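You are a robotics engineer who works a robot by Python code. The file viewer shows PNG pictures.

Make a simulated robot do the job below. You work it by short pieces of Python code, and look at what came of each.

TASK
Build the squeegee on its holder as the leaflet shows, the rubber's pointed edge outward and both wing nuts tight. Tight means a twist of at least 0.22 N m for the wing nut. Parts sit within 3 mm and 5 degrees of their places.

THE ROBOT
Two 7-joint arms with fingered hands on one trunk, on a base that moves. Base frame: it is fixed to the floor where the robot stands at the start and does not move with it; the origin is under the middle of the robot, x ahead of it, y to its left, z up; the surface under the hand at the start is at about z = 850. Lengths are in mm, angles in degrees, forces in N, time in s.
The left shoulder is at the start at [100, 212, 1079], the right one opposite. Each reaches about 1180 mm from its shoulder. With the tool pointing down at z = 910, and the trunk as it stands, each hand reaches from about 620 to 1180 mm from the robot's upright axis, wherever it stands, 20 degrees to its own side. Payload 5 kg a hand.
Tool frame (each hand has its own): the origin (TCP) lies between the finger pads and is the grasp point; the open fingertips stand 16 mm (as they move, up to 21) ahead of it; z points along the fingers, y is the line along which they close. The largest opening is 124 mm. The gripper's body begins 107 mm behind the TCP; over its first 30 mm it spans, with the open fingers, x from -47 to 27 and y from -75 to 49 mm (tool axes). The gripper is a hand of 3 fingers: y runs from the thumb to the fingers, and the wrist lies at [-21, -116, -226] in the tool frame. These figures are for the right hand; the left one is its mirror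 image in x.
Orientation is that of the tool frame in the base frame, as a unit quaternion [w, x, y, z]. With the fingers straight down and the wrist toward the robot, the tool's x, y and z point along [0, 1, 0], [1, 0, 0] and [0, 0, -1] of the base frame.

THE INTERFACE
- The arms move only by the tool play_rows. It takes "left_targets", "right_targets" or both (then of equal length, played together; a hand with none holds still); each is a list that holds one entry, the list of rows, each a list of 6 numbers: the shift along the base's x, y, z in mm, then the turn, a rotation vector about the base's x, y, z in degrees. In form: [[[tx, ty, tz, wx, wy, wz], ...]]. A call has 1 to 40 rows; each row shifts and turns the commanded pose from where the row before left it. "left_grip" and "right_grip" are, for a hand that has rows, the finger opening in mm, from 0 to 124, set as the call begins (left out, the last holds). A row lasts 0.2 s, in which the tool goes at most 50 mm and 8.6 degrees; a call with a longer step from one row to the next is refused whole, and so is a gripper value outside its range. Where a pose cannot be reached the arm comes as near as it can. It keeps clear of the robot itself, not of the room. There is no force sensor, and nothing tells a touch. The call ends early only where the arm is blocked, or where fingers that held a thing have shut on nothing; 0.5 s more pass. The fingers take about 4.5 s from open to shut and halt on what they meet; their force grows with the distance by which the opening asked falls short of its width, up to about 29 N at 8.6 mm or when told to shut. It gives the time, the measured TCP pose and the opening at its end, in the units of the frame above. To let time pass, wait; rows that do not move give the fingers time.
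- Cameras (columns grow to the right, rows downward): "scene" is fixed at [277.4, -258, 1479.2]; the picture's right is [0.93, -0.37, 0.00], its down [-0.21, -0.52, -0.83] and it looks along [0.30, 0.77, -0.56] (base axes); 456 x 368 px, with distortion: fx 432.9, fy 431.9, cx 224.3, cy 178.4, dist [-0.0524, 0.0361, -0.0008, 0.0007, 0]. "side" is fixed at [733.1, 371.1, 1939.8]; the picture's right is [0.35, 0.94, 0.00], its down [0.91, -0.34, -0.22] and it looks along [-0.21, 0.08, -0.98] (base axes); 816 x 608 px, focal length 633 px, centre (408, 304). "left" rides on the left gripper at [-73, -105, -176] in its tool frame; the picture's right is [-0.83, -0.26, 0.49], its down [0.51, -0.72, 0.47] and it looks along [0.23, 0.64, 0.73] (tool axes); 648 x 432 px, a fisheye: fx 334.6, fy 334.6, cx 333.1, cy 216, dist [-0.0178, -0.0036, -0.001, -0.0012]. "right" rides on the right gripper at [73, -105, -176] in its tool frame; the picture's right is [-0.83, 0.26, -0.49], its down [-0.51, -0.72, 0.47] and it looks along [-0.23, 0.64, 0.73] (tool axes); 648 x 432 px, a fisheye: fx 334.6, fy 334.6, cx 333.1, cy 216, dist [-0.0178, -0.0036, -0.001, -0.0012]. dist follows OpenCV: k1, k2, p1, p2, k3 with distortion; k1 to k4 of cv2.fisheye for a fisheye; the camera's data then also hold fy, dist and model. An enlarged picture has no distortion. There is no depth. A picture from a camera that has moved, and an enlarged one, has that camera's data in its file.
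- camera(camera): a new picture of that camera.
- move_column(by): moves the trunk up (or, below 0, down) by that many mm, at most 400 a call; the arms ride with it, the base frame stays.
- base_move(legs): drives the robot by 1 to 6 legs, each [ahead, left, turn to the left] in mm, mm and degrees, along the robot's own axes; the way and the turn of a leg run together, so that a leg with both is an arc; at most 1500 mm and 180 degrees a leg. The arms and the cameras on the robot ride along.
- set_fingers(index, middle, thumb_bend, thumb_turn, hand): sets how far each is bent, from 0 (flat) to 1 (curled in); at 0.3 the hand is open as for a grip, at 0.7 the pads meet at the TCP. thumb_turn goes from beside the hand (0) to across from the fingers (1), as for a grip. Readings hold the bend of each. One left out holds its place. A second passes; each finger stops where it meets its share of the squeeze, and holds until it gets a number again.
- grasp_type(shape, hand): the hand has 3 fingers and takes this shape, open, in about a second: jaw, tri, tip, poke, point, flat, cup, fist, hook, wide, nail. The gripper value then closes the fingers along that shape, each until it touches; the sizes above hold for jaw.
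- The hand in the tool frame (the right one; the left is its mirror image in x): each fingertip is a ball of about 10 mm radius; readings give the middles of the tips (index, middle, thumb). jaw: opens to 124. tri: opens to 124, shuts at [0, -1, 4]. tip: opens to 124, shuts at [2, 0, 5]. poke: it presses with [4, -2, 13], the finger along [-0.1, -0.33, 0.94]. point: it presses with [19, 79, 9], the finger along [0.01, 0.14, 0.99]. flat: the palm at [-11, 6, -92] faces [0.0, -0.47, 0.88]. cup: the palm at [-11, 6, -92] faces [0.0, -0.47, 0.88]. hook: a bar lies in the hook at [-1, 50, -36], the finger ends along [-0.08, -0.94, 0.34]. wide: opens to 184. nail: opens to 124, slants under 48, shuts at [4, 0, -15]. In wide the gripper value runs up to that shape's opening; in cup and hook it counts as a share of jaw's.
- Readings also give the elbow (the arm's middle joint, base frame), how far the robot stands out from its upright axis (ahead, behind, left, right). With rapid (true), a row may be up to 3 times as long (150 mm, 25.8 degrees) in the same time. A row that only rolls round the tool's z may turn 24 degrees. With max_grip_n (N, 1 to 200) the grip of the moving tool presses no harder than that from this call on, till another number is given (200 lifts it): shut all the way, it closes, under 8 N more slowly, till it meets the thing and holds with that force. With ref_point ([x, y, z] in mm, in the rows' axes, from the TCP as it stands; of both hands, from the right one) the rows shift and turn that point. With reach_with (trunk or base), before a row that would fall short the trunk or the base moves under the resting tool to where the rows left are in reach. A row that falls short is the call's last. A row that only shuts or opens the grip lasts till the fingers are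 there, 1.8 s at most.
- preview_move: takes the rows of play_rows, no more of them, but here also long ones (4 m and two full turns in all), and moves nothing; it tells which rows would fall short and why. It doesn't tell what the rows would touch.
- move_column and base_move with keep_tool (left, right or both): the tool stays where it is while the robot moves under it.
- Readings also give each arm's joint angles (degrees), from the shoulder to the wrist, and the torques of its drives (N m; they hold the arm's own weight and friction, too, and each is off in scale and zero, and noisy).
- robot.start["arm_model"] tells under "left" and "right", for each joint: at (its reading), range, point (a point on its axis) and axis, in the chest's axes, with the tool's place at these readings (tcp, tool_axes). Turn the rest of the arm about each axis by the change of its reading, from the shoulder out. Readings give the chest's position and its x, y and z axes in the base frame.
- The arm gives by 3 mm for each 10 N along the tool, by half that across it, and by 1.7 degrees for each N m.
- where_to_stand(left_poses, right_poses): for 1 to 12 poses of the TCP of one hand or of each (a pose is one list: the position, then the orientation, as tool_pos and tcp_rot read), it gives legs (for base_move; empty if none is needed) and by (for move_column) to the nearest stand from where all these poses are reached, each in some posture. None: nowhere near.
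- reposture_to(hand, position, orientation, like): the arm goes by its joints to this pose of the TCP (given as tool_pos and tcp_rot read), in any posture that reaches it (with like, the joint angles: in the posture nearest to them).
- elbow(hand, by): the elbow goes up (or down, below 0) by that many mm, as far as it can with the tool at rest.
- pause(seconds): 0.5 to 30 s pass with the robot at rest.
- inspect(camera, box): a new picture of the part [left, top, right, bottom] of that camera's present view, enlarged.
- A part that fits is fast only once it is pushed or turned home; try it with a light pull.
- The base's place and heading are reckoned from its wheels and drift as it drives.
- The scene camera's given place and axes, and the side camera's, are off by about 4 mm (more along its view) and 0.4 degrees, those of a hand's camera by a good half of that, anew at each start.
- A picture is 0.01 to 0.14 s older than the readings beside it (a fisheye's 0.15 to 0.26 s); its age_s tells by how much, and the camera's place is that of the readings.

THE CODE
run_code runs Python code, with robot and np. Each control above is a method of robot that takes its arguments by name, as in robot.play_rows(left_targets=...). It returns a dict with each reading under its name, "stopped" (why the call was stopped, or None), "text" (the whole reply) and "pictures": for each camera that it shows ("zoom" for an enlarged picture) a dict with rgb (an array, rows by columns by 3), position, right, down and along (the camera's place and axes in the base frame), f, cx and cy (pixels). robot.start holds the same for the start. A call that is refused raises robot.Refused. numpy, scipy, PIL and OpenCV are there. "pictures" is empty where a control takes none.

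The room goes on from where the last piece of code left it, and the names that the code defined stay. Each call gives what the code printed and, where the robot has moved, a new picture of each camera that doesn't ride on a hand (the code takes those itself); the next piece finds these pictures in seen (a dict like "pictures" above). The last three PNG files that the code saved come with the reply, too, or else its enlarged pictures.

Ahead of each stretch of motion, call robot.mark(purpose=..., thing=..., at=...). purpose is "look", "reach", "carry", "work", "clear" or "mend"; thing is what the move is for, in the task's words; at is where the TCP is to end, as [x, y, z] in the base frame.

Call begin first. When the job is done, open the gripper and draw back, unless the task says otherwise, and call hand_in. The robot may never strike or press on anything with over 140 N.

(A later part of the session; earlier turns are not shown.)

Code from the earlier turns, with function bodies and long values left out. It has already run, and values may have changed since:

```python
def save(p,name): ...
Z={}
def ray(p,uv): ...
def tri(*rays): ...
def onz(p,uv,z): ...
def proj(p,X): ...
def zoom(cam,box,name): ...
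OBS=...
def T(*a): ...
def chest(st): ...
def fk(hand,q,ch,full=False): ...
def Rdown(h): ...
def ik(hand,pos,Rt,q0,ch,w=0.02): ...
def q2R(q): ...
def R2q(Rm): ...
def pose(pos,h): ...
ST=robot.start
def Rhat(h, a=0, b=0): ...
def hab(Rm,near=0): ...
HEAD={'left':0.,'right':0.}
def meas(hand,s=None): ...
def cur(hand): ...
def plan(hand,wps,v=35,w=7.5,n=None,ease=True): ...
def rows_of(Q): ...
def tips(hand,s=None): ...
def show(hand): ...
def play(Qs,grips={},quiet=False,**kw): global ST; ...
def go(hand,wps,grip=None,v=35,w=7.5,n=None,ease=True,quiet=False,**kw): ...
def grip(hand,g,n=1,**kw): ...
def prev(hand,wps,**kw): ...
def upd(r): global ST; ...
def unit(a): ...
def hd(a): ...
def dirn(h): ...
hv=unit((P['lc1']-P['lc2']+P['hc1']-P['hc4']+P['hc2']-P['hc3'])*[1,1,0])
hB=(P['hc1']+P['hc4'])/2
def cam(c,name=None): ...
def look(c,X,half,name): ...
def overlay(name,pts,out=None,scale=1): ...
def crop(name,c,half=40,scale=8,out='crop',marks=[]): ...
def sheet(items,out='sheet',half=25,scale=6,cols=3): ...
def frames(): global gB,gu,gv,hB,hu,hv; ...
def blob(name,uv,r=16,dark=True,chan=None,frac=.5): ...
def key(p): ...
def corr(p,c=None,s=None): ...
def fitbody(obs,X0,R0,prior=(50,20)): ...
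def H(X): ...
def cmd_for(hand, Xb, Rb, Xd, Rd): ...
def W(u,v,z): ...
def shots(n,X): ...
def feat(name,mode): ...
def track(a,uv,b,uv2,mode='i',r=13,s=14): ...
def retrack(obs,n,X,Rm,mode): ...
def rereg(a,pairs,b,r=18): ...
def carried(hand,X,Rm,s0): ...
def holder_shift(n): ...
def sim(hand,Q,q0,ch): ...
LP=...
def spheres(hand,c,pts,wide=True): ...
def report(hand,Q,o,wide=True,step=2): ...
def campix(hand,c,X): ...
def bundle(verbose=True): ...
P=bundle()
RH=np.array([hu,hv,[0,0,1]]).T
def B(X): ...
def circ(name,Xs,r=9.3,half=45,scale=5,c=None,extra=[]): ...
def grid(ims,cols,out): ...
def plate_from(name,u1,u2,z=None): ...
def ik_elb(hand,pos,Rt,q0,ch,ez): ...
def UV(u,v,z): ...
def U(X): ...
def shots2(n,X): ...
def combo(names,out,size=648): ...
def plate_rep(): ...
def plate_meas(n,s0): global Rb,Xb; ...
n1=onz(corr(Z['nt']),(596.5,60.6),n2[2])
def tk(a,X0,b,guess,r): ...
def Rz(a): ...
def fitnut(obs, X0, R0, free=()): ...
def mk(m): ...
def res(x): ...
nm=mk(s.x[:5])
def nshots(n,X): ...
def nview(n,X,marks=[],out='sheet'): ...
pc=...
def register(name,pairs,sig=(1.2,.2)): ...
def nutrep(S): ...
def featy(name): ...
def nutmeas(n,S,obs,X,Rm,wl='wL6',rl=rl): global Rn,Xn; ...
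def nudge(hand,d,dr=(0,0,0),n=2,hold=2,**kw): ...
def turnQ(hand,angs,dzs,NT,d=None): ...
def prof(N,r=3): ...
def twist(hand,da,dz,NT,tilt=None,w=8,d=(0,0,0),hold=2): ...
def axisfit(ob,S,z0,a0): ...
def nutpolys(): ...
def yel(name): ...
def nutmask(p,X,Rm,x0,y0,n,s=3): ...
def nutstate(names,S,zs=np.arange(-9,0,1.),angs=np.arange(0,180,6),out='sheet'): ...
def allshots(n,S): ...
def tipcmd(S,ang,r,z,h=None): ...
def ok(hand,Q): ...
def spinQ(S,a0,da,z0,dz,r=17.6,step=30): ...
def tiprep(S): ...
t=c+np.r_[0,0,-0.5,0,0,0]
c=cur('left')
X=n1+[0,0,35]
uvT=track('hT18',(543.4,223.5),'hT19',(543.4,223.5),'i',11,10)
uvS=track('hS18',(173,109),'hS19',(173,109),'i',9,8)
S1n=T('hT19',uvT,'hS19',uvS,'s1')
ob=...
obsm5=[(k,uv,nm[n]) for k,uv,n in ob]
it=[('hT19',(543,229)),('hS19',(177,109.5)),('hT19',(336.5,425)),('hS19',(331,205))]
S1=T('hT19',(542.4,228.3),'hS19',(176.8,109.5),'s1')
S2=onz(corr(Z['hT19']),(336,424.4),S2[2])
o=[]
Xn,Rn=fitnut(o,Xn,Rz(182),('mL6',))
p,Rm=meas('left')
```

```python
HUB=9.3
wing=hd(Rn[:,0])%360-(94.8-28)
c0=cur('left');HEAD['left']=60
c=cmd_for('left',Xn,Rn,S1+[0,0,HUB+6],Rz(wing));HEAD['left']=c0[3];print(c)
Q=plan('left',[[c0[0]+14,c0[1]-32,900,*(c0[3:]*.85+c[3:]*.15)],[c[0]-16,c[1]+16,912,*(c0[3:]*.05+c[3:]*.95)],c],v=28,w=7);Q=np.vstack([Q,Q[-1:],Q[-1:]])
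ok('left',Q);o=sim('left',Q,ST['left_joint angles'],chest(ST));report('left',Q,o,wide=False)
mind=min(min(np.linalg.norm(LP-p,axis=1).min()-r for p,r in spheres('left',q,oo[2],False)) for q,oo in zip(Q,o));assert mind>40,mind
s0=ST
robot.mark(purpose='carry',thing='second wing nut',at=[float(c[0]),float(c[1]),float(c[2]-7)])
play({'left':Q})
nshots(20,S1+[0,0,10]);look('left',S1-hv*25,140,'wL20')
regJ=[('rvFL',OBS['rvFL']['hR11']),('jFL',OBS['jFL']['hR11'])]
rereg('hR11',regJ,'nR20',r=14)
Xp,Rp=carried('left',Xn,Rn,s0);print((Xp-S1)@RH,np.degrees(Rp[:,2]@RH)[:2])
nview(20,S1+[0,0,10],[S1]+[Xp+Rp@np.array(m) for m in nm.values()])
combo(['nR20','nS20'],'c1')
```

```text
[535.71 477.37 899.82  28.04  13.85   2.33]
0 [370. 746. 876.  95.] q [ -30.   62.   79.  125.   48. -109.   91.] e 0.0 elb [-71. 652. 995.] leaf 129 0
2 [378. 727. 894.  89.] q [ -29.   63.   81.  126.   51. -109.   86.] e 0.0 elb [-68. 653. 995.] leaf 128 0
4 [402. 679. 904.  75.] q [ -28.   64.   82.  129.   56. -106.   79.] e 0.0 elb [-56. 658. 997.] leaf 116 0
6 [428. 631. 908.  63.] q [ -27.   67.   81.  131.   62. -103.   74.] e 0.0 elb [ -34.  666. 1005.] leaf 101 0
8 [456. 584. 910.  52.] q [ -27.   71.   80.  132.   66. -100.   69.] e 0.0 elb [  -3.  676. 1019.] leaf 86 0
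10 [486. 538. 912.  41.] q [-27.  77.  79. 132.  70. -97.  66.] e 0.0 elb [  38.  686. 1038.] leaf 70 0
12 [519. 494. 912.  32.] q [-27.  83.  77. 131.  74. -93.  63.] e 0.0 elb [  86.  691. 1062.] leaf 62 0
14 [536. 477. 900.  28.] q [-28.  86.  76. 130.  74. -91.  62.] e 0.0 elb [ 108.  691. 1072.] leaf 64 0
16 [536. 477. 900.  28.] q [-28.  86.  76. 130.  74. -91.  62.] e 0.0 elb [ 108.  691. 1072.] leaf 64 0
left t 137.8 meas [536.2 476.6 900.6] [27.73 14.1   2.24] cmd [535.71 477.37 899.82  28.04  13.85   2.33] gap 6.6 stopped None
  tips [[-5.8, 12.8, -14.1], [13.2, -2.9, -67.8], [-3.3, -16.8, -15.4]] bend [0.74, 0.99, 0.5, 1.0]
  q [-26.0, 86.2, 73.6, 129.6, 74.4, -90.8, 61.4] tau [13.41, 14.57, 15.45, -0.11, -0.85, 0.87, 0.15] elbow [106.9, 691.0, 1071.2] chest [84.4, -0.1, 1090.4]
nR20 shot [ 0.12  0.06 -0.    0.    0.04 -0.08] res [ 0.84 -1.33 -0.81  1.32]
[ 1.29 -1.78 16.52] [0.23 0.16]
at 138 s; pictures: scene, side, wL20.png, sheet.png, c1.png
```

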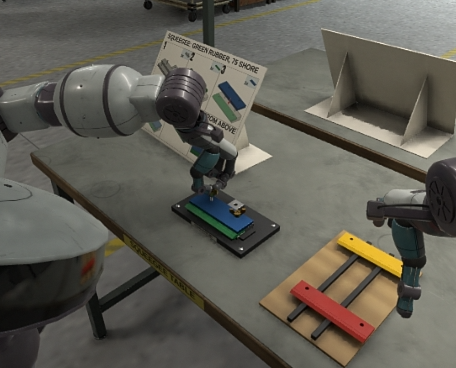

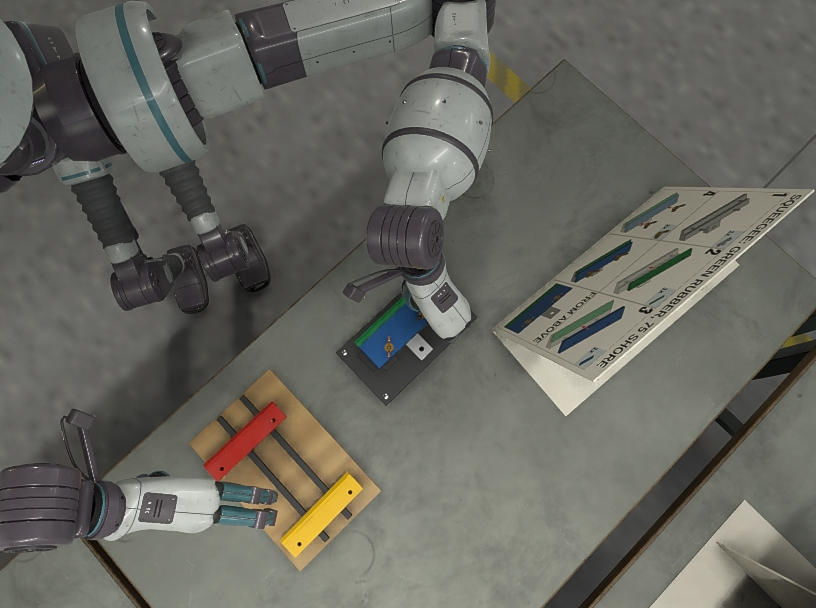

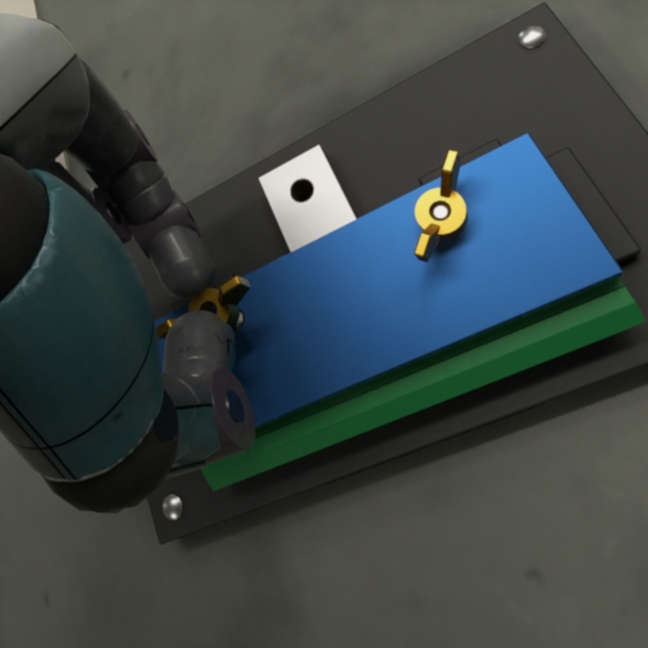

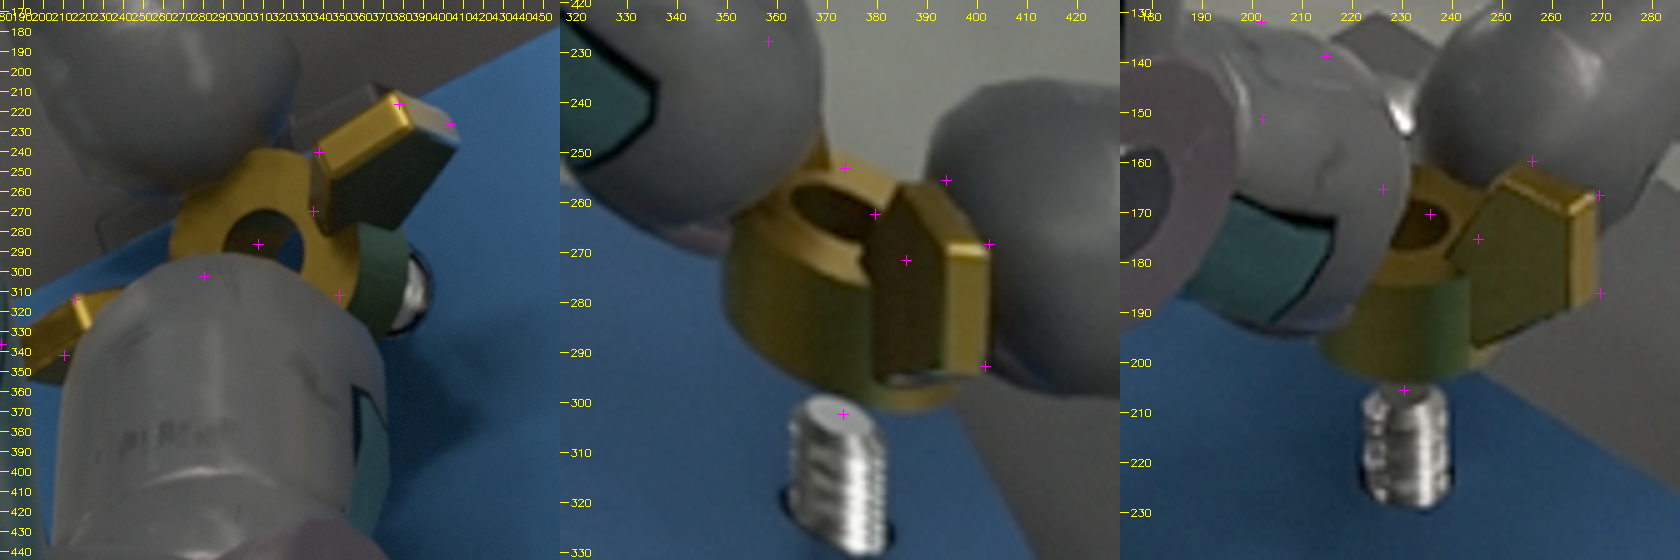

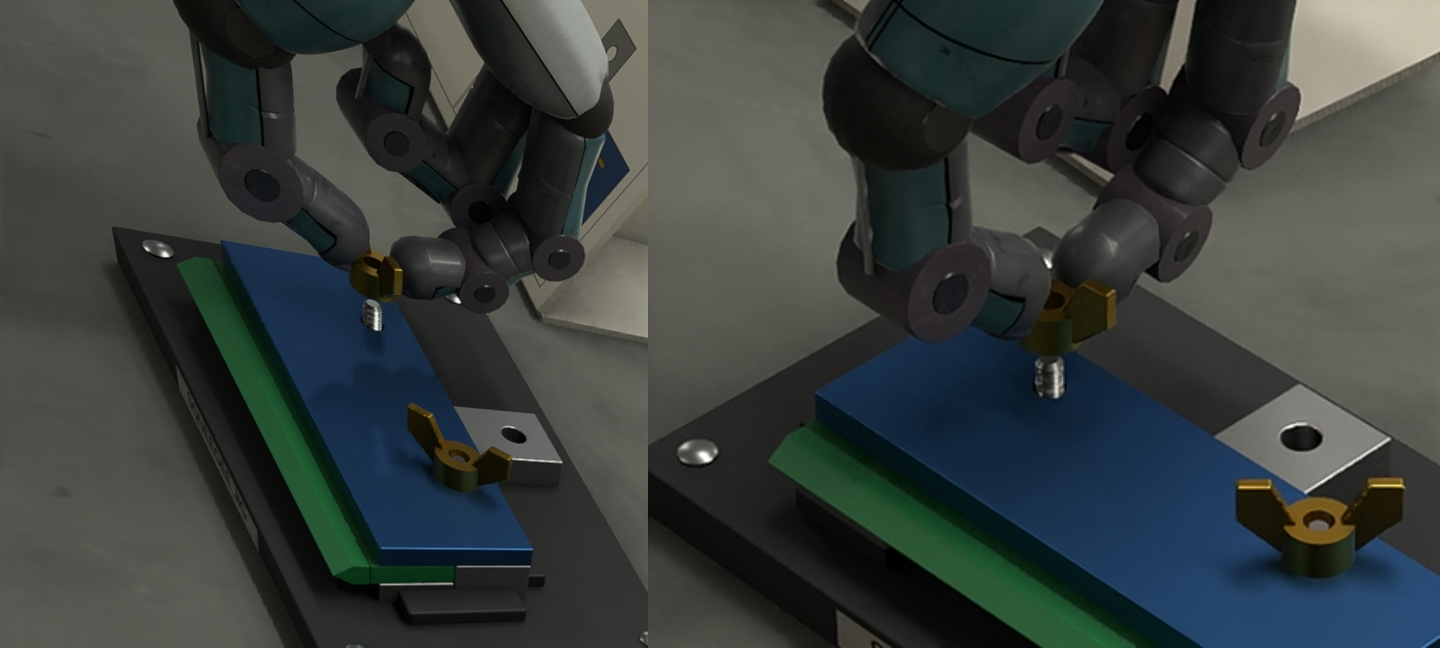

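```python
P['S1']=S1;P['S2']=S2
P['hh2']=onz(corr(Z['hT19']),track('hT18',(531.5,426.5),'hT19',(531.5,430),'i',24,8),P['hh2'][2])
for n in('pBR','pFR'):
    uv=track('hT18',dict(pc[n])['hT18'],'hT19',dict(pc[n])['hT18'],'b',12,9);Xq=onz(corr(Z['hT19']),uv,P[n][2]);print(n,(Xq-P[n])@RH);P[n]=Xq
rl20=[('rvFL',(172.5,507.5)),('rvBR',(532,36.5)),('S2',(441,212)),('hh2',(302,190)),('pBR',(528,133))]
register('wL20',rl20)
rr20=[('S1',(373,302.3)),('rvFL',(157.5,248.5))]+[(n,track('nR5',dict(pc[n])['nR5'],'nR20',proj(corr(Z['nR20']),P[n])[0],'i',12)) for n in('pBR','pFR')]
register('nR20',rr20)
ob=[('nL20',(380,218),'bo'),('nL20',(341,243.5),'bi'),('nL20',(405,228),'bl'),('nL20',(220,319),'ai'),('nL20',(309.5,290),'c'),
('nR20',(397.5,269),'bo'),('nR20',(387.5,256.5),'bi'),('nR20',(397.5,294),'bl'),('nR20',(373,262.7),'c'),
('nS20',(265.7,168.3),'bo'),('nS20',(251.5,162),'bi'),('nS20',(266,188),'bl'),('nS20',(231.5,172.3),'c')]
obs20=[(k,uv,nm[n]) for k,uv,n in ob]
Xn,Rn=fitnut(obs20,Xp,Rp);nutrep(S1)
def nutmeas2(n,X,Rm):
    global Xn,Rn
    nshots(n,S1+[0,0,10]);look('left',S1-hv*25,140,'wL%d'%n)
    rereg('wL20',rl20[:2],'wL%d'%n,r=20) if 0 else rereg('wL20',rl20,'wL%d'%n,r=20)
    rereg('nR20',rr20[1:],'nR%d'%n,r=14)
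    o=[]
    for k,uv,m in obs20:
        k2=k[:2]+str(n);r=22 if k[1]=='L' else 8
        o.append((k2,track(k,uv,k2,proj(corr(Z[k2]),X+Rm@np.array(m))[0],'b',r,16 if k[1]=='L' else 7),m))
    Xn,Rn=fitnut(o,X,Rm);nutrep(S1)
    nview(n,S1+[0,0,10],[S1,S1-[0,0,8.1]]+[Xn+Rn@np.array(m) for m in nm.values()])
e=(Xn-Rn[:,2]*HUB-S1)@RH;d=-e+[0,0,1.5]
assert np.abs(d[:2]).max()<3 and -8<d[2]<-3
nudge('left',d,n=3)
nutmeas2(21,Xn+RH@d,Rn)
```

```text
pBR [ 1.05 -0.55  0.  ]
pFR [ 1.04 -0.84  0.  ]
wL20 shot [-0.01  0.47 -0.55 -0.13 -0.07  0.03] res [-0.23 -0.16 -0.51 -0.03 -0.04 -0.27 -0.    0.69  0.75 -0.03]
nR20 shot [-0.1   0.75  0.28  0.05  0.04  0.01] res [-0.41 -0.19  0.34 -0.15 -0.14 -0.06  0.17  0.44]
rms 0.84 max 2.1 shift [] sd [0.12 0.16 0.18 0.69 0.79 0.47]
bottom rel stud top (u,v,z) [ 0.19 -0.76  6.19] lean u,v [-0.5  -0.33] wing 119.2131310865121
left t 138.9 meas [534.8 476.2 896.2] [27.87 13.97  2.05] cmd [535.23 477.99 895.13  28.04  13.85   2.33] gap 6.6 stopped None
  tips [[-5.8, 12.8, -14.1], [13.2, -2.9, -67.8], [-3.3, -16.8, -15.4]] bend [0.74, 0.99, 0.5, 1.0]
  q [-26.2, 86.0, 73.1, 129.7, 73.9, -90.3, 61.5] tau [14.28, 14.07, 15.8, -0.1, -0.75, 0.85, 0.17] elbow [105.9, 691.5, 1069.5] chest [84.5, -0.1, 1090.4]
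wL21 shot [ 0.43  0.58 -0.44 -0.06 -0.05 -0.03] res [-0.14 -0.24 -0.72 -0.19  0.05 -0.12 -0.11  0.59  0.89  0.09]
nR21 shot [-0.01  0.55  0.18  0.04  0.01  0.03] res [ 0.08 -0.17 -0.19 -0.28  0.1   0.49]
weak nL20 (309.5, 290) 0.8444649577140808
rms 0.73 max 2.4 shift [] sd [0.12 0.15 0.17 0.68 0.78 0.49]
bottom rel stud top (u,v,z) [ 0.39 -0.72  1.15] lean u,v [-0.33 -0.03] wing 119.2999017875575
at 139 s; pictures: scene, side, nS21.png, wL21.png, sheet.png
```

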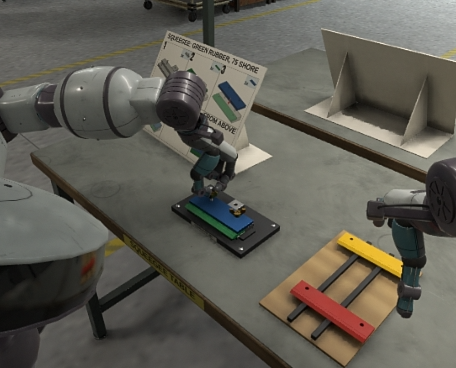

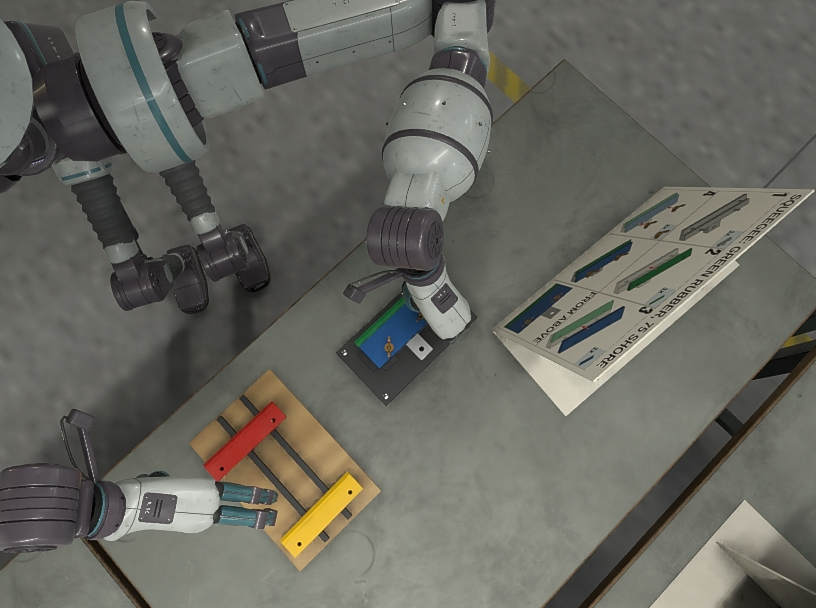

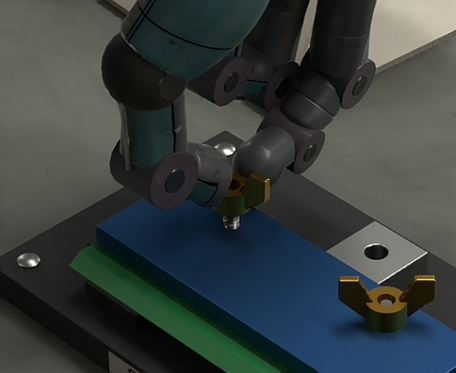

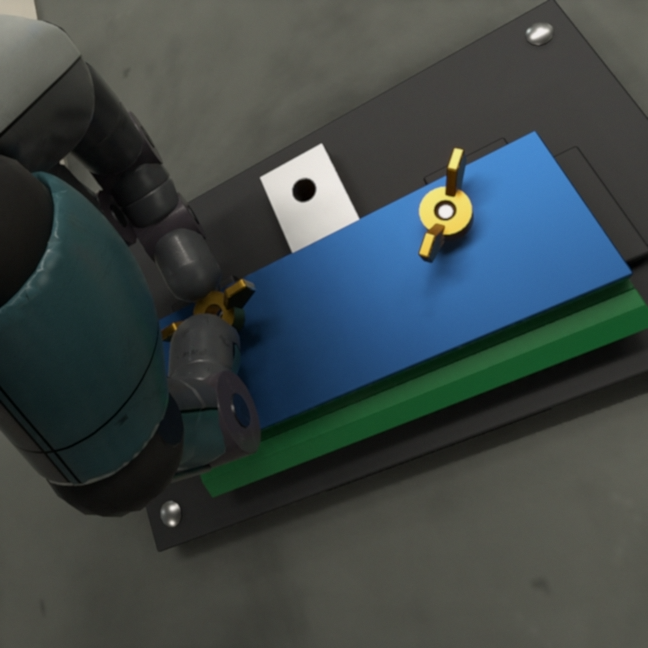

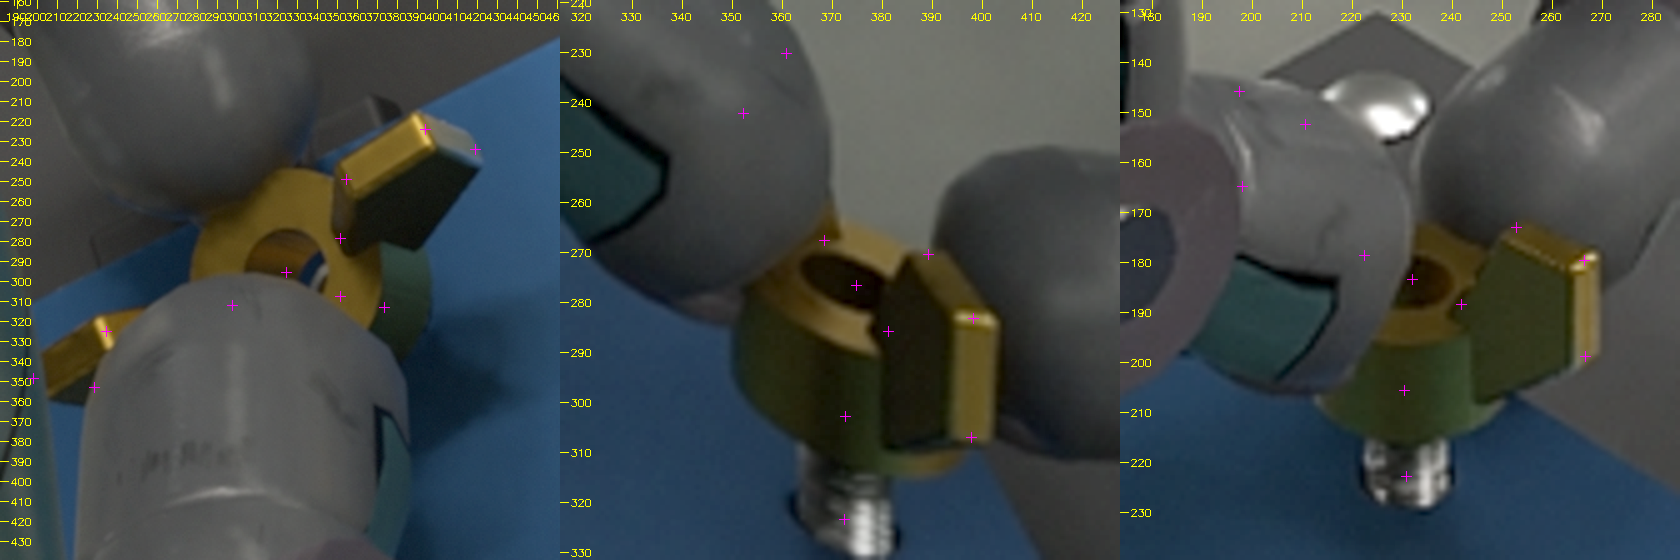

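```python
c=cur('left')
play({'left':np.array([c+np.r_[RH@np.array(d,float),0,0,0] for d in[(0,0,0),(-.55,.7,-.5),(-.6,.7,-1.7),(-.6,.7,-3),(-.6,.7,-4.2),(-.6,.7,-4.2),(-.6,.7,-4.2)]])})
nutmeas2(22,Xn+RH@[-.5,.7,-3.8],Rn)
print('nut in cmd frame',Rhat(*cur('left')[3:]).T@(Xn-cur('left')[:3]),'tips in nut',(tips('left')[[0,2]]-Xn)@Rn)
```

```text
left t 140.2 meas [534.5 476.7 892. ] [27.87 13.97  2.05] cmd [534.4  478.39 890.93  28.04  13.85   2.33] gap 6.6 stopped None
  tips [[-5.8, 12.8, -14.1], [13.2, -2.9, -67.8], [-3.3, -16.8, -15.4]] bend [0.74, 0.99, 0.5, 1.0]
  q [-26.4, 85.9, 72.7, 129.8, 73.5, -89.9, 61.6] tau [13.65, 13.86, 15.52, 0.04, -0.81, 0.91, 0.17] elbow [104.9, 690.5, 1069.3] chest [84.5, -0.1, 1090.4]
wL22 shot [-0.22  1.98 -0.69 -0.15 -0.01 -0.15] res [-0.01 -0.15 -0.46 -0.4  -0.19 -0.03 -0.06  0.8   0.7   0.05]
nR22 shot [-0.12  0.51  0.23  0.03  0.01  0.05] res [ 0.11 -0.18 -0.24 -0.3   0.11  0.5 ]
rms 0.66 max 2.1 shift [] sd [0.12 0.16 0.18 0.67 0.77 0.47]
bottom rel stud top (u,v,z) [ 0.4  -0.36 -2.81] lean u,v [-0.79 -0.05] wing 119.45827790079821
nut in cmd frame [ -8.05  -4.46 -10.98] tips in nut [[  0.19 -16.84  -0.18]
 [  3.42  11.35   8.71]]
at 140 s; pictures: scene, side, nS22.png, wL22.png, sheet.png
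```

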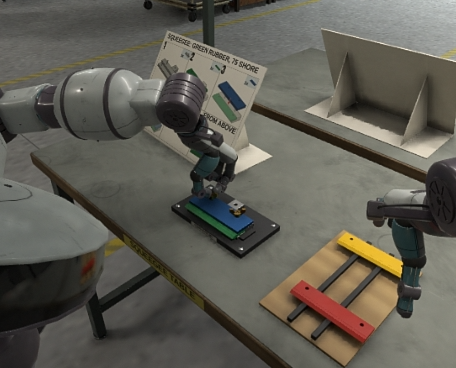

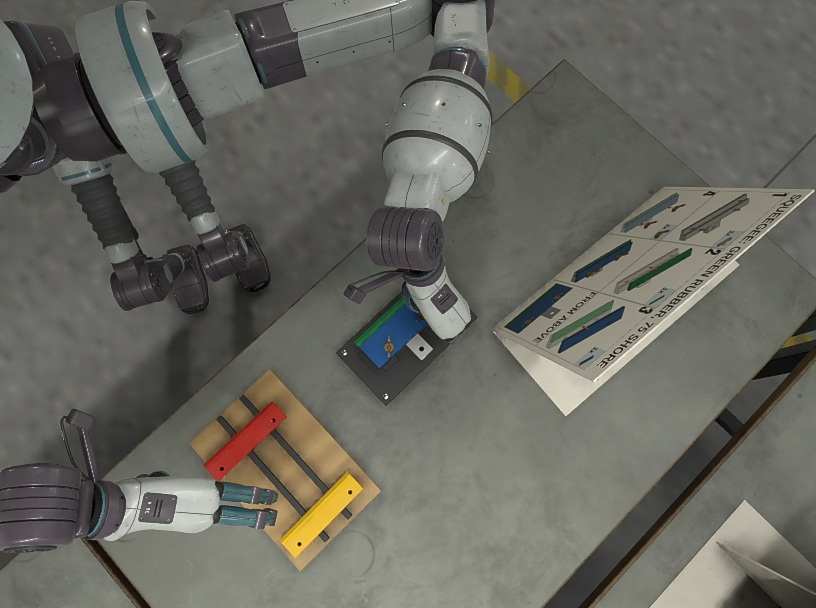

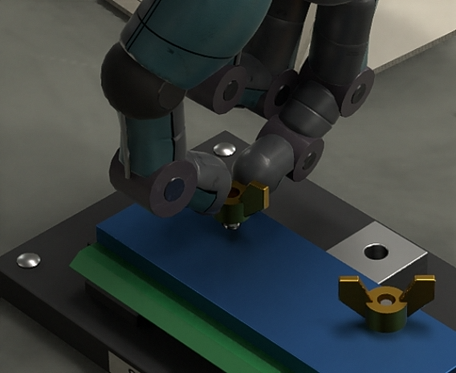

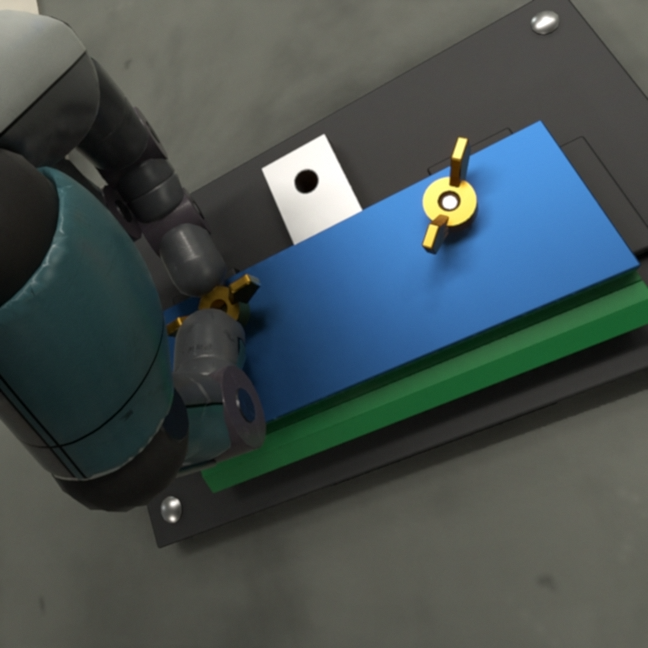

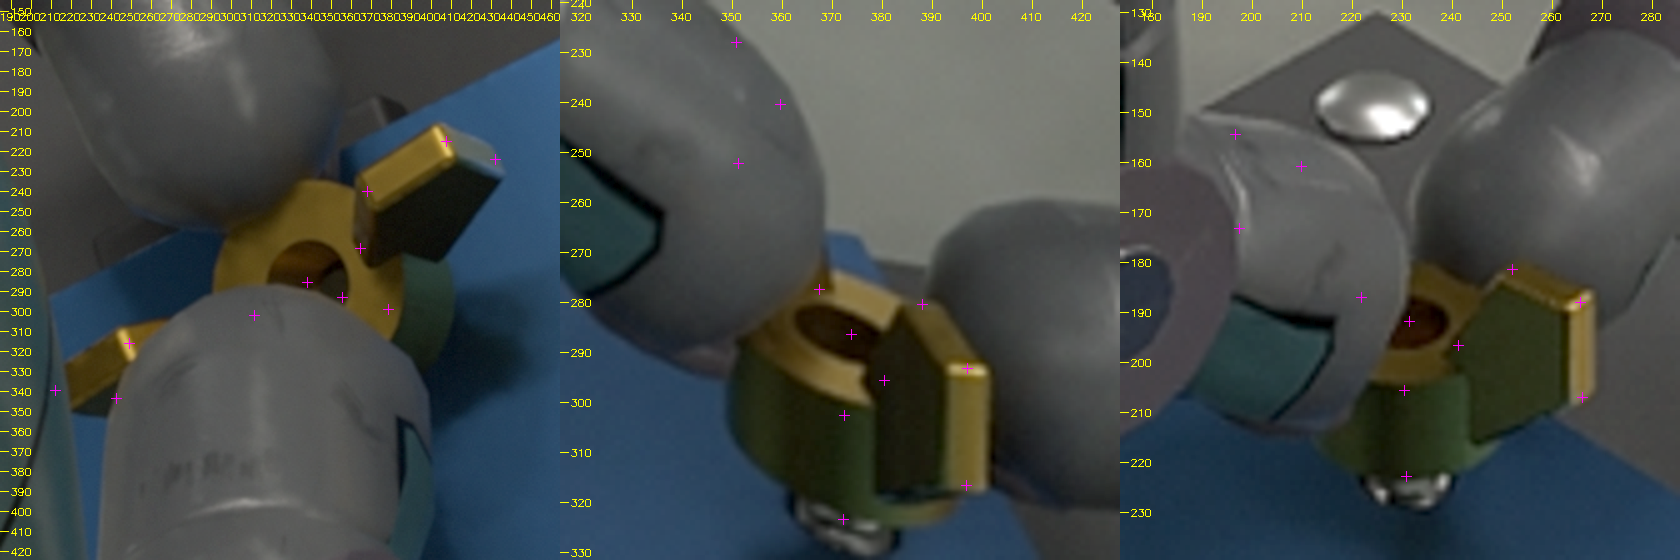

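```python
NT=np.array([-7.4,-4.4,-11.])
angs=[0,0,-3,-9,-16,-24,-32,-40,-47,-53,-56,-56,-56];dz=[-.9,-1.7]+[-1.8]*11
Q=turnQ('left',angs,dz,NT,[[-.3,.2,0]]*13)
c=cur('left');piv=c[:3]+Rhat(*c[3:])@NT
for i in range(1,len(Q)):
    k=np.clip((-angs[i-1]-24)/32,0,1);p0=Q[i][:3]+Rhat(*Q[i][3:])@NT;Q[i][4]-=5*k;Q[i][:3]=p0-Rhat(*Q[i][3:])@NT
ok('left',Q)
robot.mark(purpose='work',thing='second wing nut',at=Q[-1][:3].tolist())
play({'left':Q})
nshots(23,S1+[0,0,10]);rereg('nR20',rr20[1:],'nR23',r=14)
Xp=S1+[0,0,HUB-4];Rp=Rz(119.4-30)
nview(23,S1+[0,0,10],[S1,S1-[0,0,8.1]]+[Xp+Rp@np.array(m) for m in nm.values()]);combo(['nR23','nS23'],'c1')
```

```text
left t 142.9 meas [541.5 475.9 890.9] [-28.55   8.76   2.55] cmd [542.29 476.39 889.32 -27.96   8.85   2.33] gap 6.5 stopped None
  tips [[-5.8, 12.8, -14.1], [13.2, -2.9, -67.8], [-3.8, -16.8, -15.6]] bend [0.74, 0.99, 0.5, 1.0]
  q [-26.2, 81.8, 72.5, 124.6, 90.8, -71.8, -2.3] tau [11.02, 14.14, 14.76, -0.96, -0.6, 1.01, 0.02] elbow [74.6, 689.1, 1050.9] chest [84.4, 0.3, 1092.4]
nR23 shot [ 0.21  0.56 -0.02  0.1  -0.04 -0.09] res [-0.07 -0.11 -0.06 -0.32  0.14  0.46]
at 143 s; pictures: scene, side, nS23.png, sheet.png, c1.png
```

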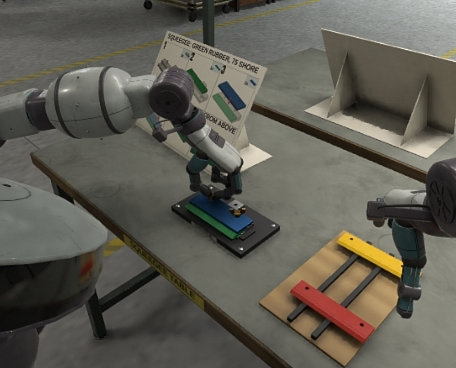

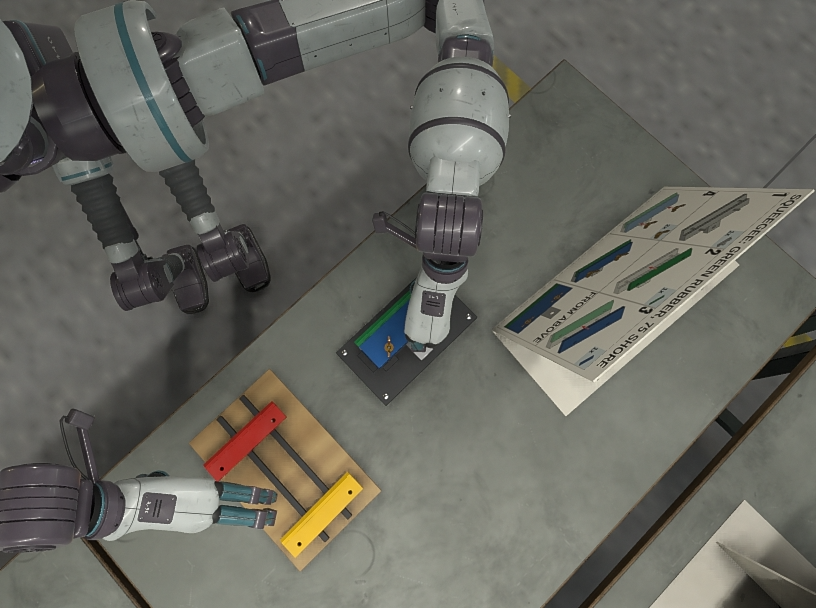

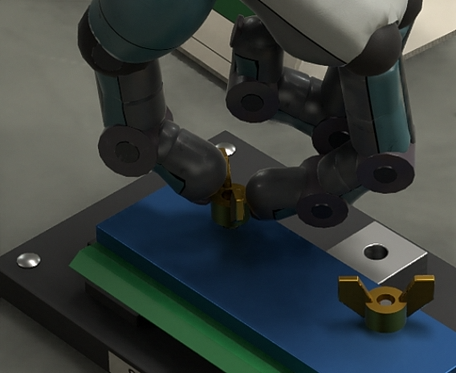

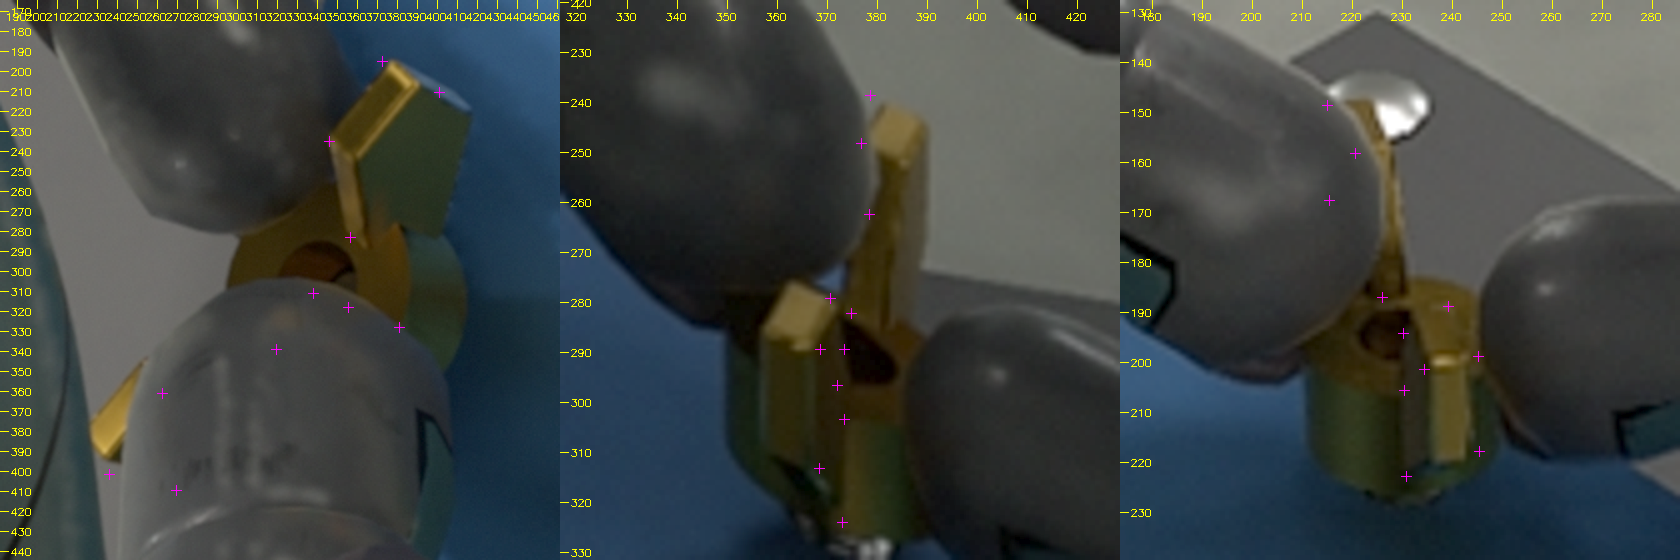

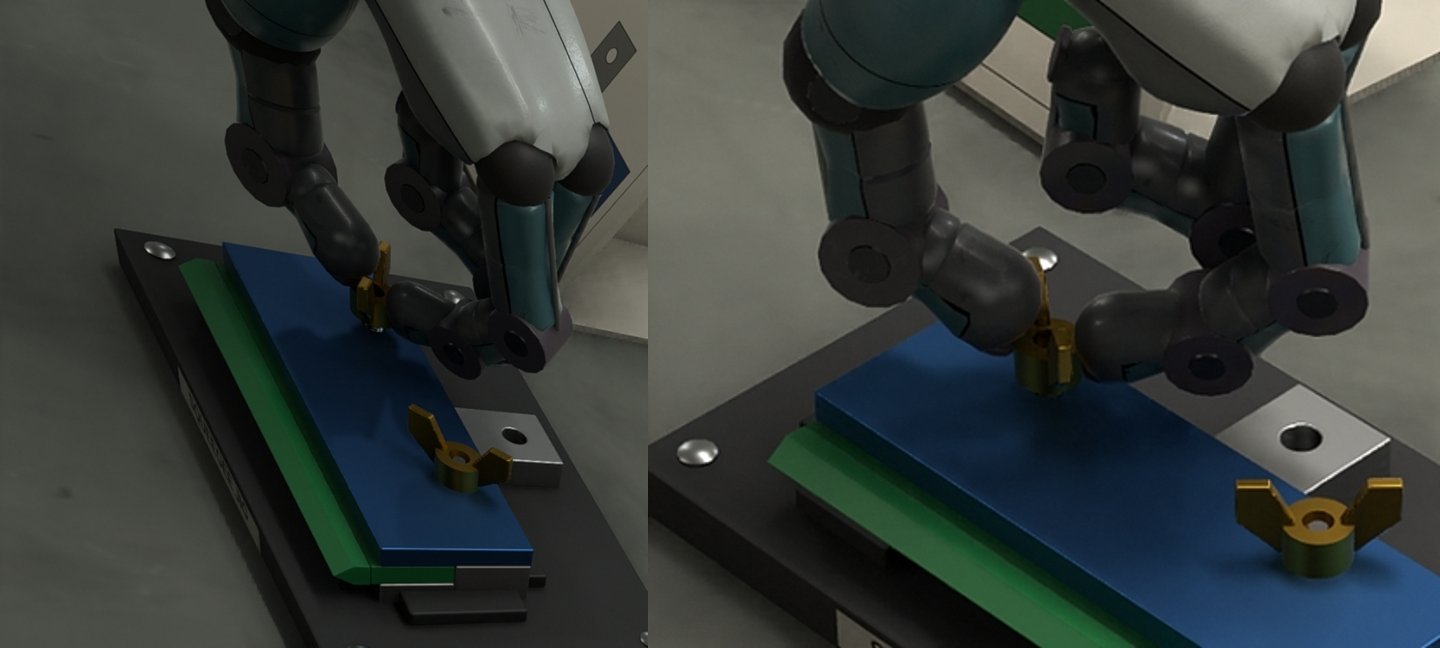

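```python
ob=[('nR23',(362.5,287.5),'bo'),('nR23',(366.5,277),'bi'),('nR23',(385.5,241.5),'ao'),('nR23',(383.5,250.5),'ai'),('nS23',(239.5,199.5),'bo'),('nS23',(239.5,219.5),'bl')]
zA,aA=axisfit(ob,S1,-4,82)
c=cur('left');a0=aA-180+82;z0=S1[2]+zA+HUB+6.3
e=tipcmd(S1,a0,18.5,z0+20)
Q=plan('left',[c+np.r_[-1,0,24,1,-3,-1],[*(c[:2]*.5+e[:2]*.5),e[2]+1,-24,1,0.3],e],n=15)
Q=np.vstack([Q[:1],Q[:1],Q]);ok('left',Q);print((Q-Q[0])[:8,:3])
robot.mark(purpose='reach',thing='second wing nut',at=tipcmd(S1,a0,17.6,z0)[:3].tolist())
play({'left':Q},{'left':90})
def allshots(n,S):
    nshots(n,S+[0,0,10]);look('side',S,68,'nT%d'%n)
    rereg('nR20',[('rvFL',(157.5,248.5))],'nR%d'%n,r=14)
allshots(24,S1);zA,aA=nutstate(['nR24','nS24'],S1)
```

```text
z,angle [-4.07 81.92] res [-1.09 -0.8  -0.22  0.66  0.05  0.35 -2.47 -0.25 -0.11  0.41  0.21 -0.42]
[[ 0.    0.    0.  ]
 [ 0.    0.    0.  ]
 [ 0.    0.    0.  ]
 [-0.01  0.    1.85]
 [-0.05  0.    5.54]
 [-0.2   0.   11.08]
 [-0.46  0.   16.62]
 [-0.84  0.   22.15]]
left t 148.7 meas [504.8 485.3 932.5] [-22.75   0.06  -0.1 ] cmd [504.56 485.65 931.96 -22.     0.     0.  ] gap 89.6 stopped None
  tips [[-0.2, 55.2, 5.6], [12.8, -4.4, -57.1], [0.2, -55.9, 3.5]] bend [0.4, 0.93, 0.41, 0.99]
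  q [-22.5, 72.0, 76.5, 128.9, 93.2, -71.5, -0.1] tau [6.27, 17.01, 15.23, 0.43, 0.22, 1.43, 0.18] elbow [7.3, 679.5, 1017.0] chest [84.3, -0.9, 1092.9]
nR24 shot [ 0.03 -0.01  0.02 -0.    0.01  0.  ] res [ 0. -0.]
nut bottom rel stud top -3.80, wing 81.5, cost 0.021
at 149 s; pictures: scene, side, nS24.png, nT24.png, sheet.png
```

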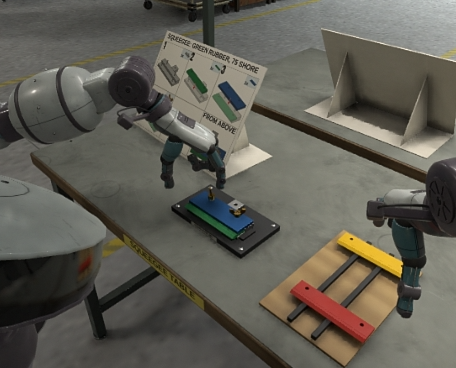

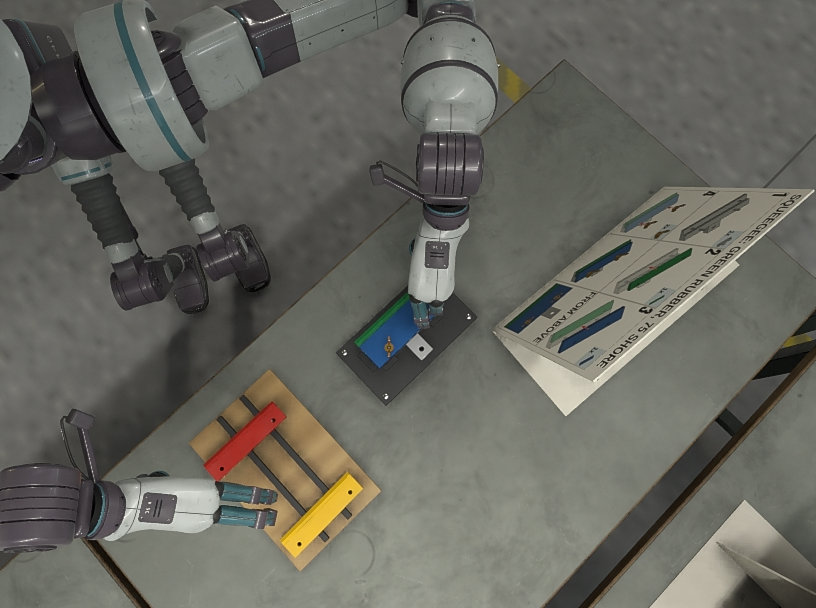

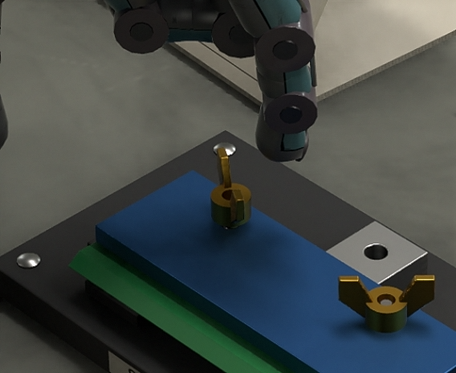

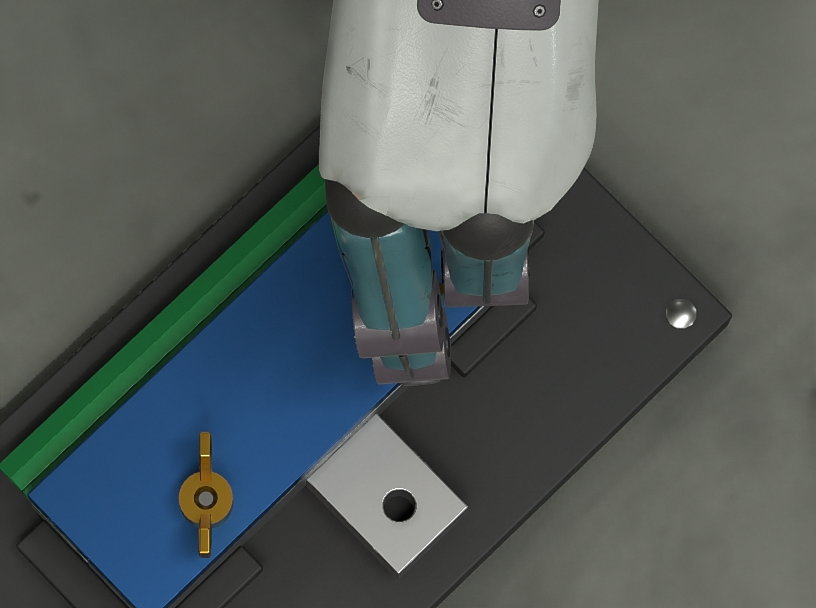

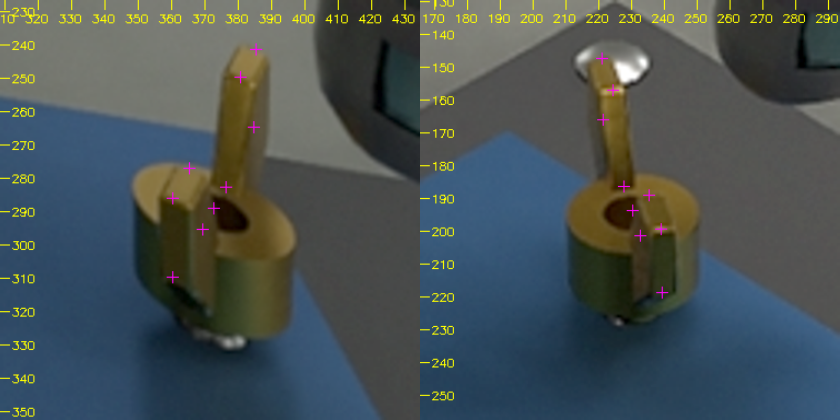

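```python
Q1=plan('left',[tipcmd(S1,a0,17.6,z0)],v=10)
Q2=spinQ(S1,a0,-(44+360),z0,-1.0);Q=np.vstack([Q1,Q2[1:]]);ok('left',Q)
robot.mark(purpose='work',thing='second wing nut',at=Q[-1][:3].tolist())
play({'left':Q});aT=a0-404;zT=z0-1;tiprep(S1)
allshots(25,S1);zB,aB=nutstate(['nR25','nS25','nT25'],S1)
```

```text
left t 153.6 meas [495.3 475.2 910.8] [-22.59   0.1    0.06] cmd [495.56 475.52 910.96 -22.     0.     0.  ] gap 89.7 stopped None
  tips [[-0.6, 56.2, 5.0], [12.8, -4.4, -57.1], [0.9, -55.3, 3.2]] bend [0.4, 0.93, 0.41, 0.99]
  q [-24.1, 70.6, 75.9, 131.4, 91.4, -69.7, 0.9] tau [5.65, 15.51, 14.89, 0.44, 0.16, 0.97, 0.15] elbow [-5.7, 674.0, 1009.8] chest [85.0, -0.0, 1091.3]
tip r,ang,z 18.08637494604063 -62.685662888309196 906.1102308422894 cmd ang -60.076792993615754
nR25 shot [ 0.02 -0.01  0.01  0.    0.01  0.01] res [ 0. -0.]
nut bottom rel stud top -4.30, wing 94.5, cost 0.108
at 154 s; pictures: scene, side, nS25.png, nT25.png, sheet.png
```

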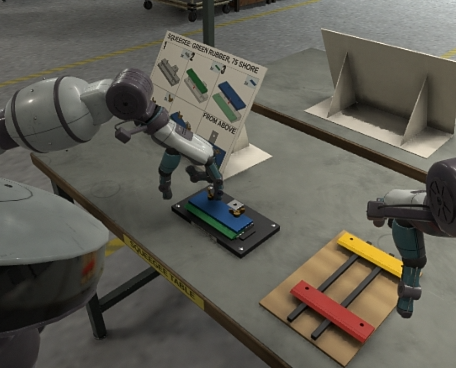

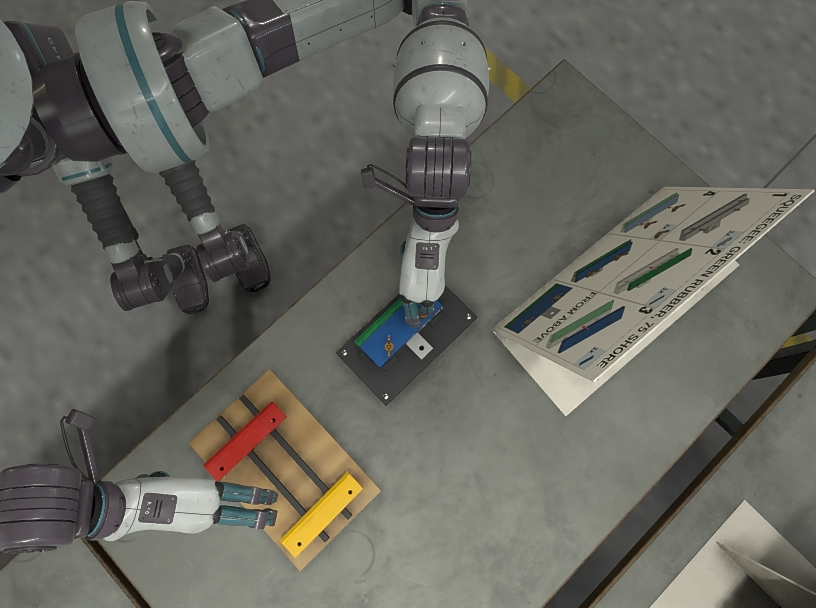

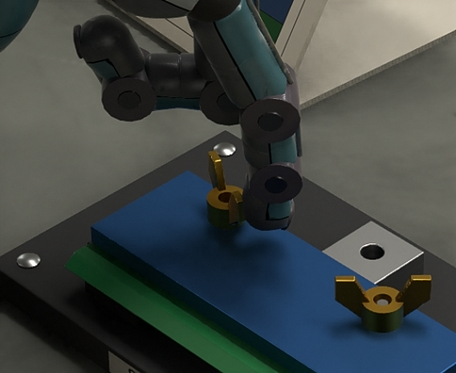

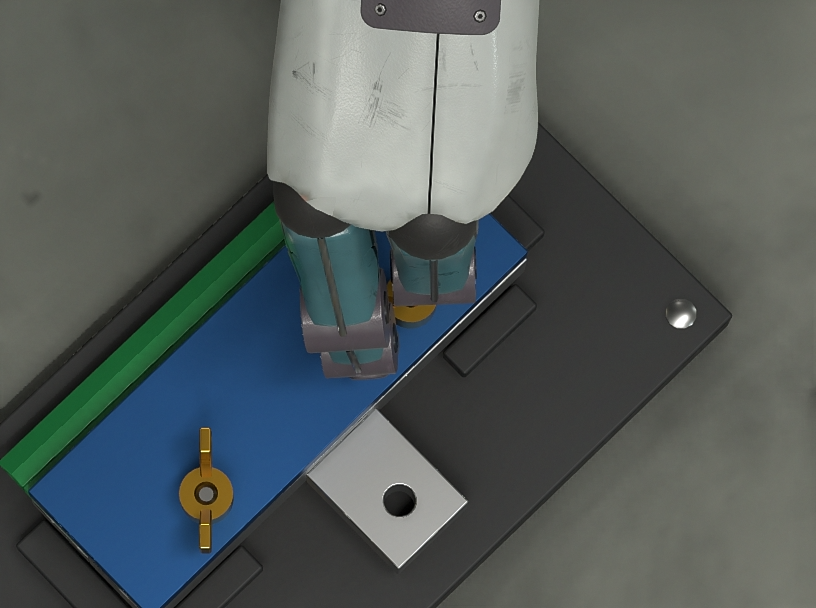

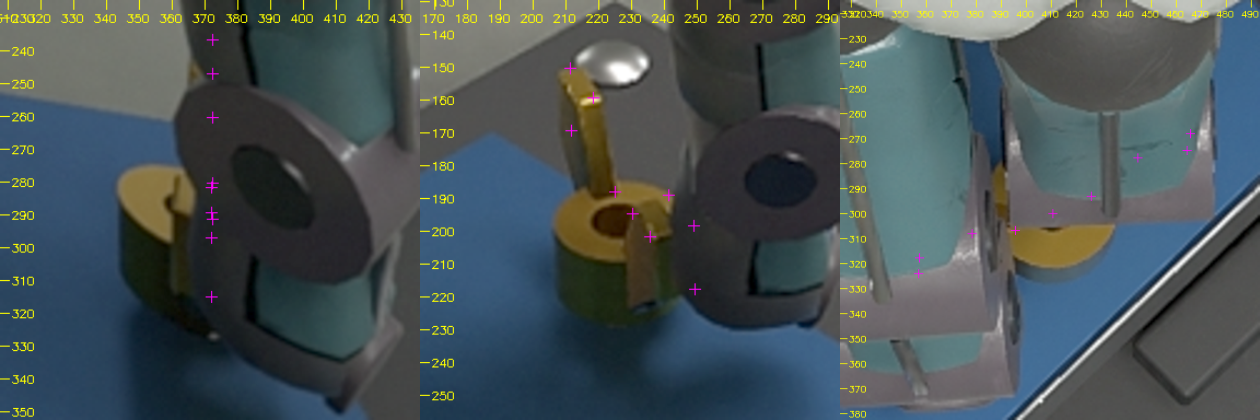

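```python
S1r,S2r,HHr=S1.copy(),S2.copy(),P['hh2'].copy()
uvhh=proj(corr(Z['hT19']),HHr)[0];uvhs=proj(corr(Z['hS19']),HHr)[0]
def hshift(n):
    uv=track('hT19',uvhh,n,proj(corr(Z[n]),HHr)[0],'i',24,9);d=onz(corr(Z[n]),uv,HHr[2])-HHr;print('holder shift',d@RH);return d
d=hshift('nT25');zB,aB=nutstate(['nR25','nS25','nT25'],S1r+d)
zA2,aA2=nutstate(['nR25','nS25','nT25'],S2r+d,out='s2')
```

```text
holder shift [-0.95  1.05  0.  ]
nut bottom rel stud top -4.50, wing 89.5, cost 0.099
nut bottom rel stud top -7.50, wing 160.0, cost 0.031
at 154 s; pictures: sheet.png, s2.png
```

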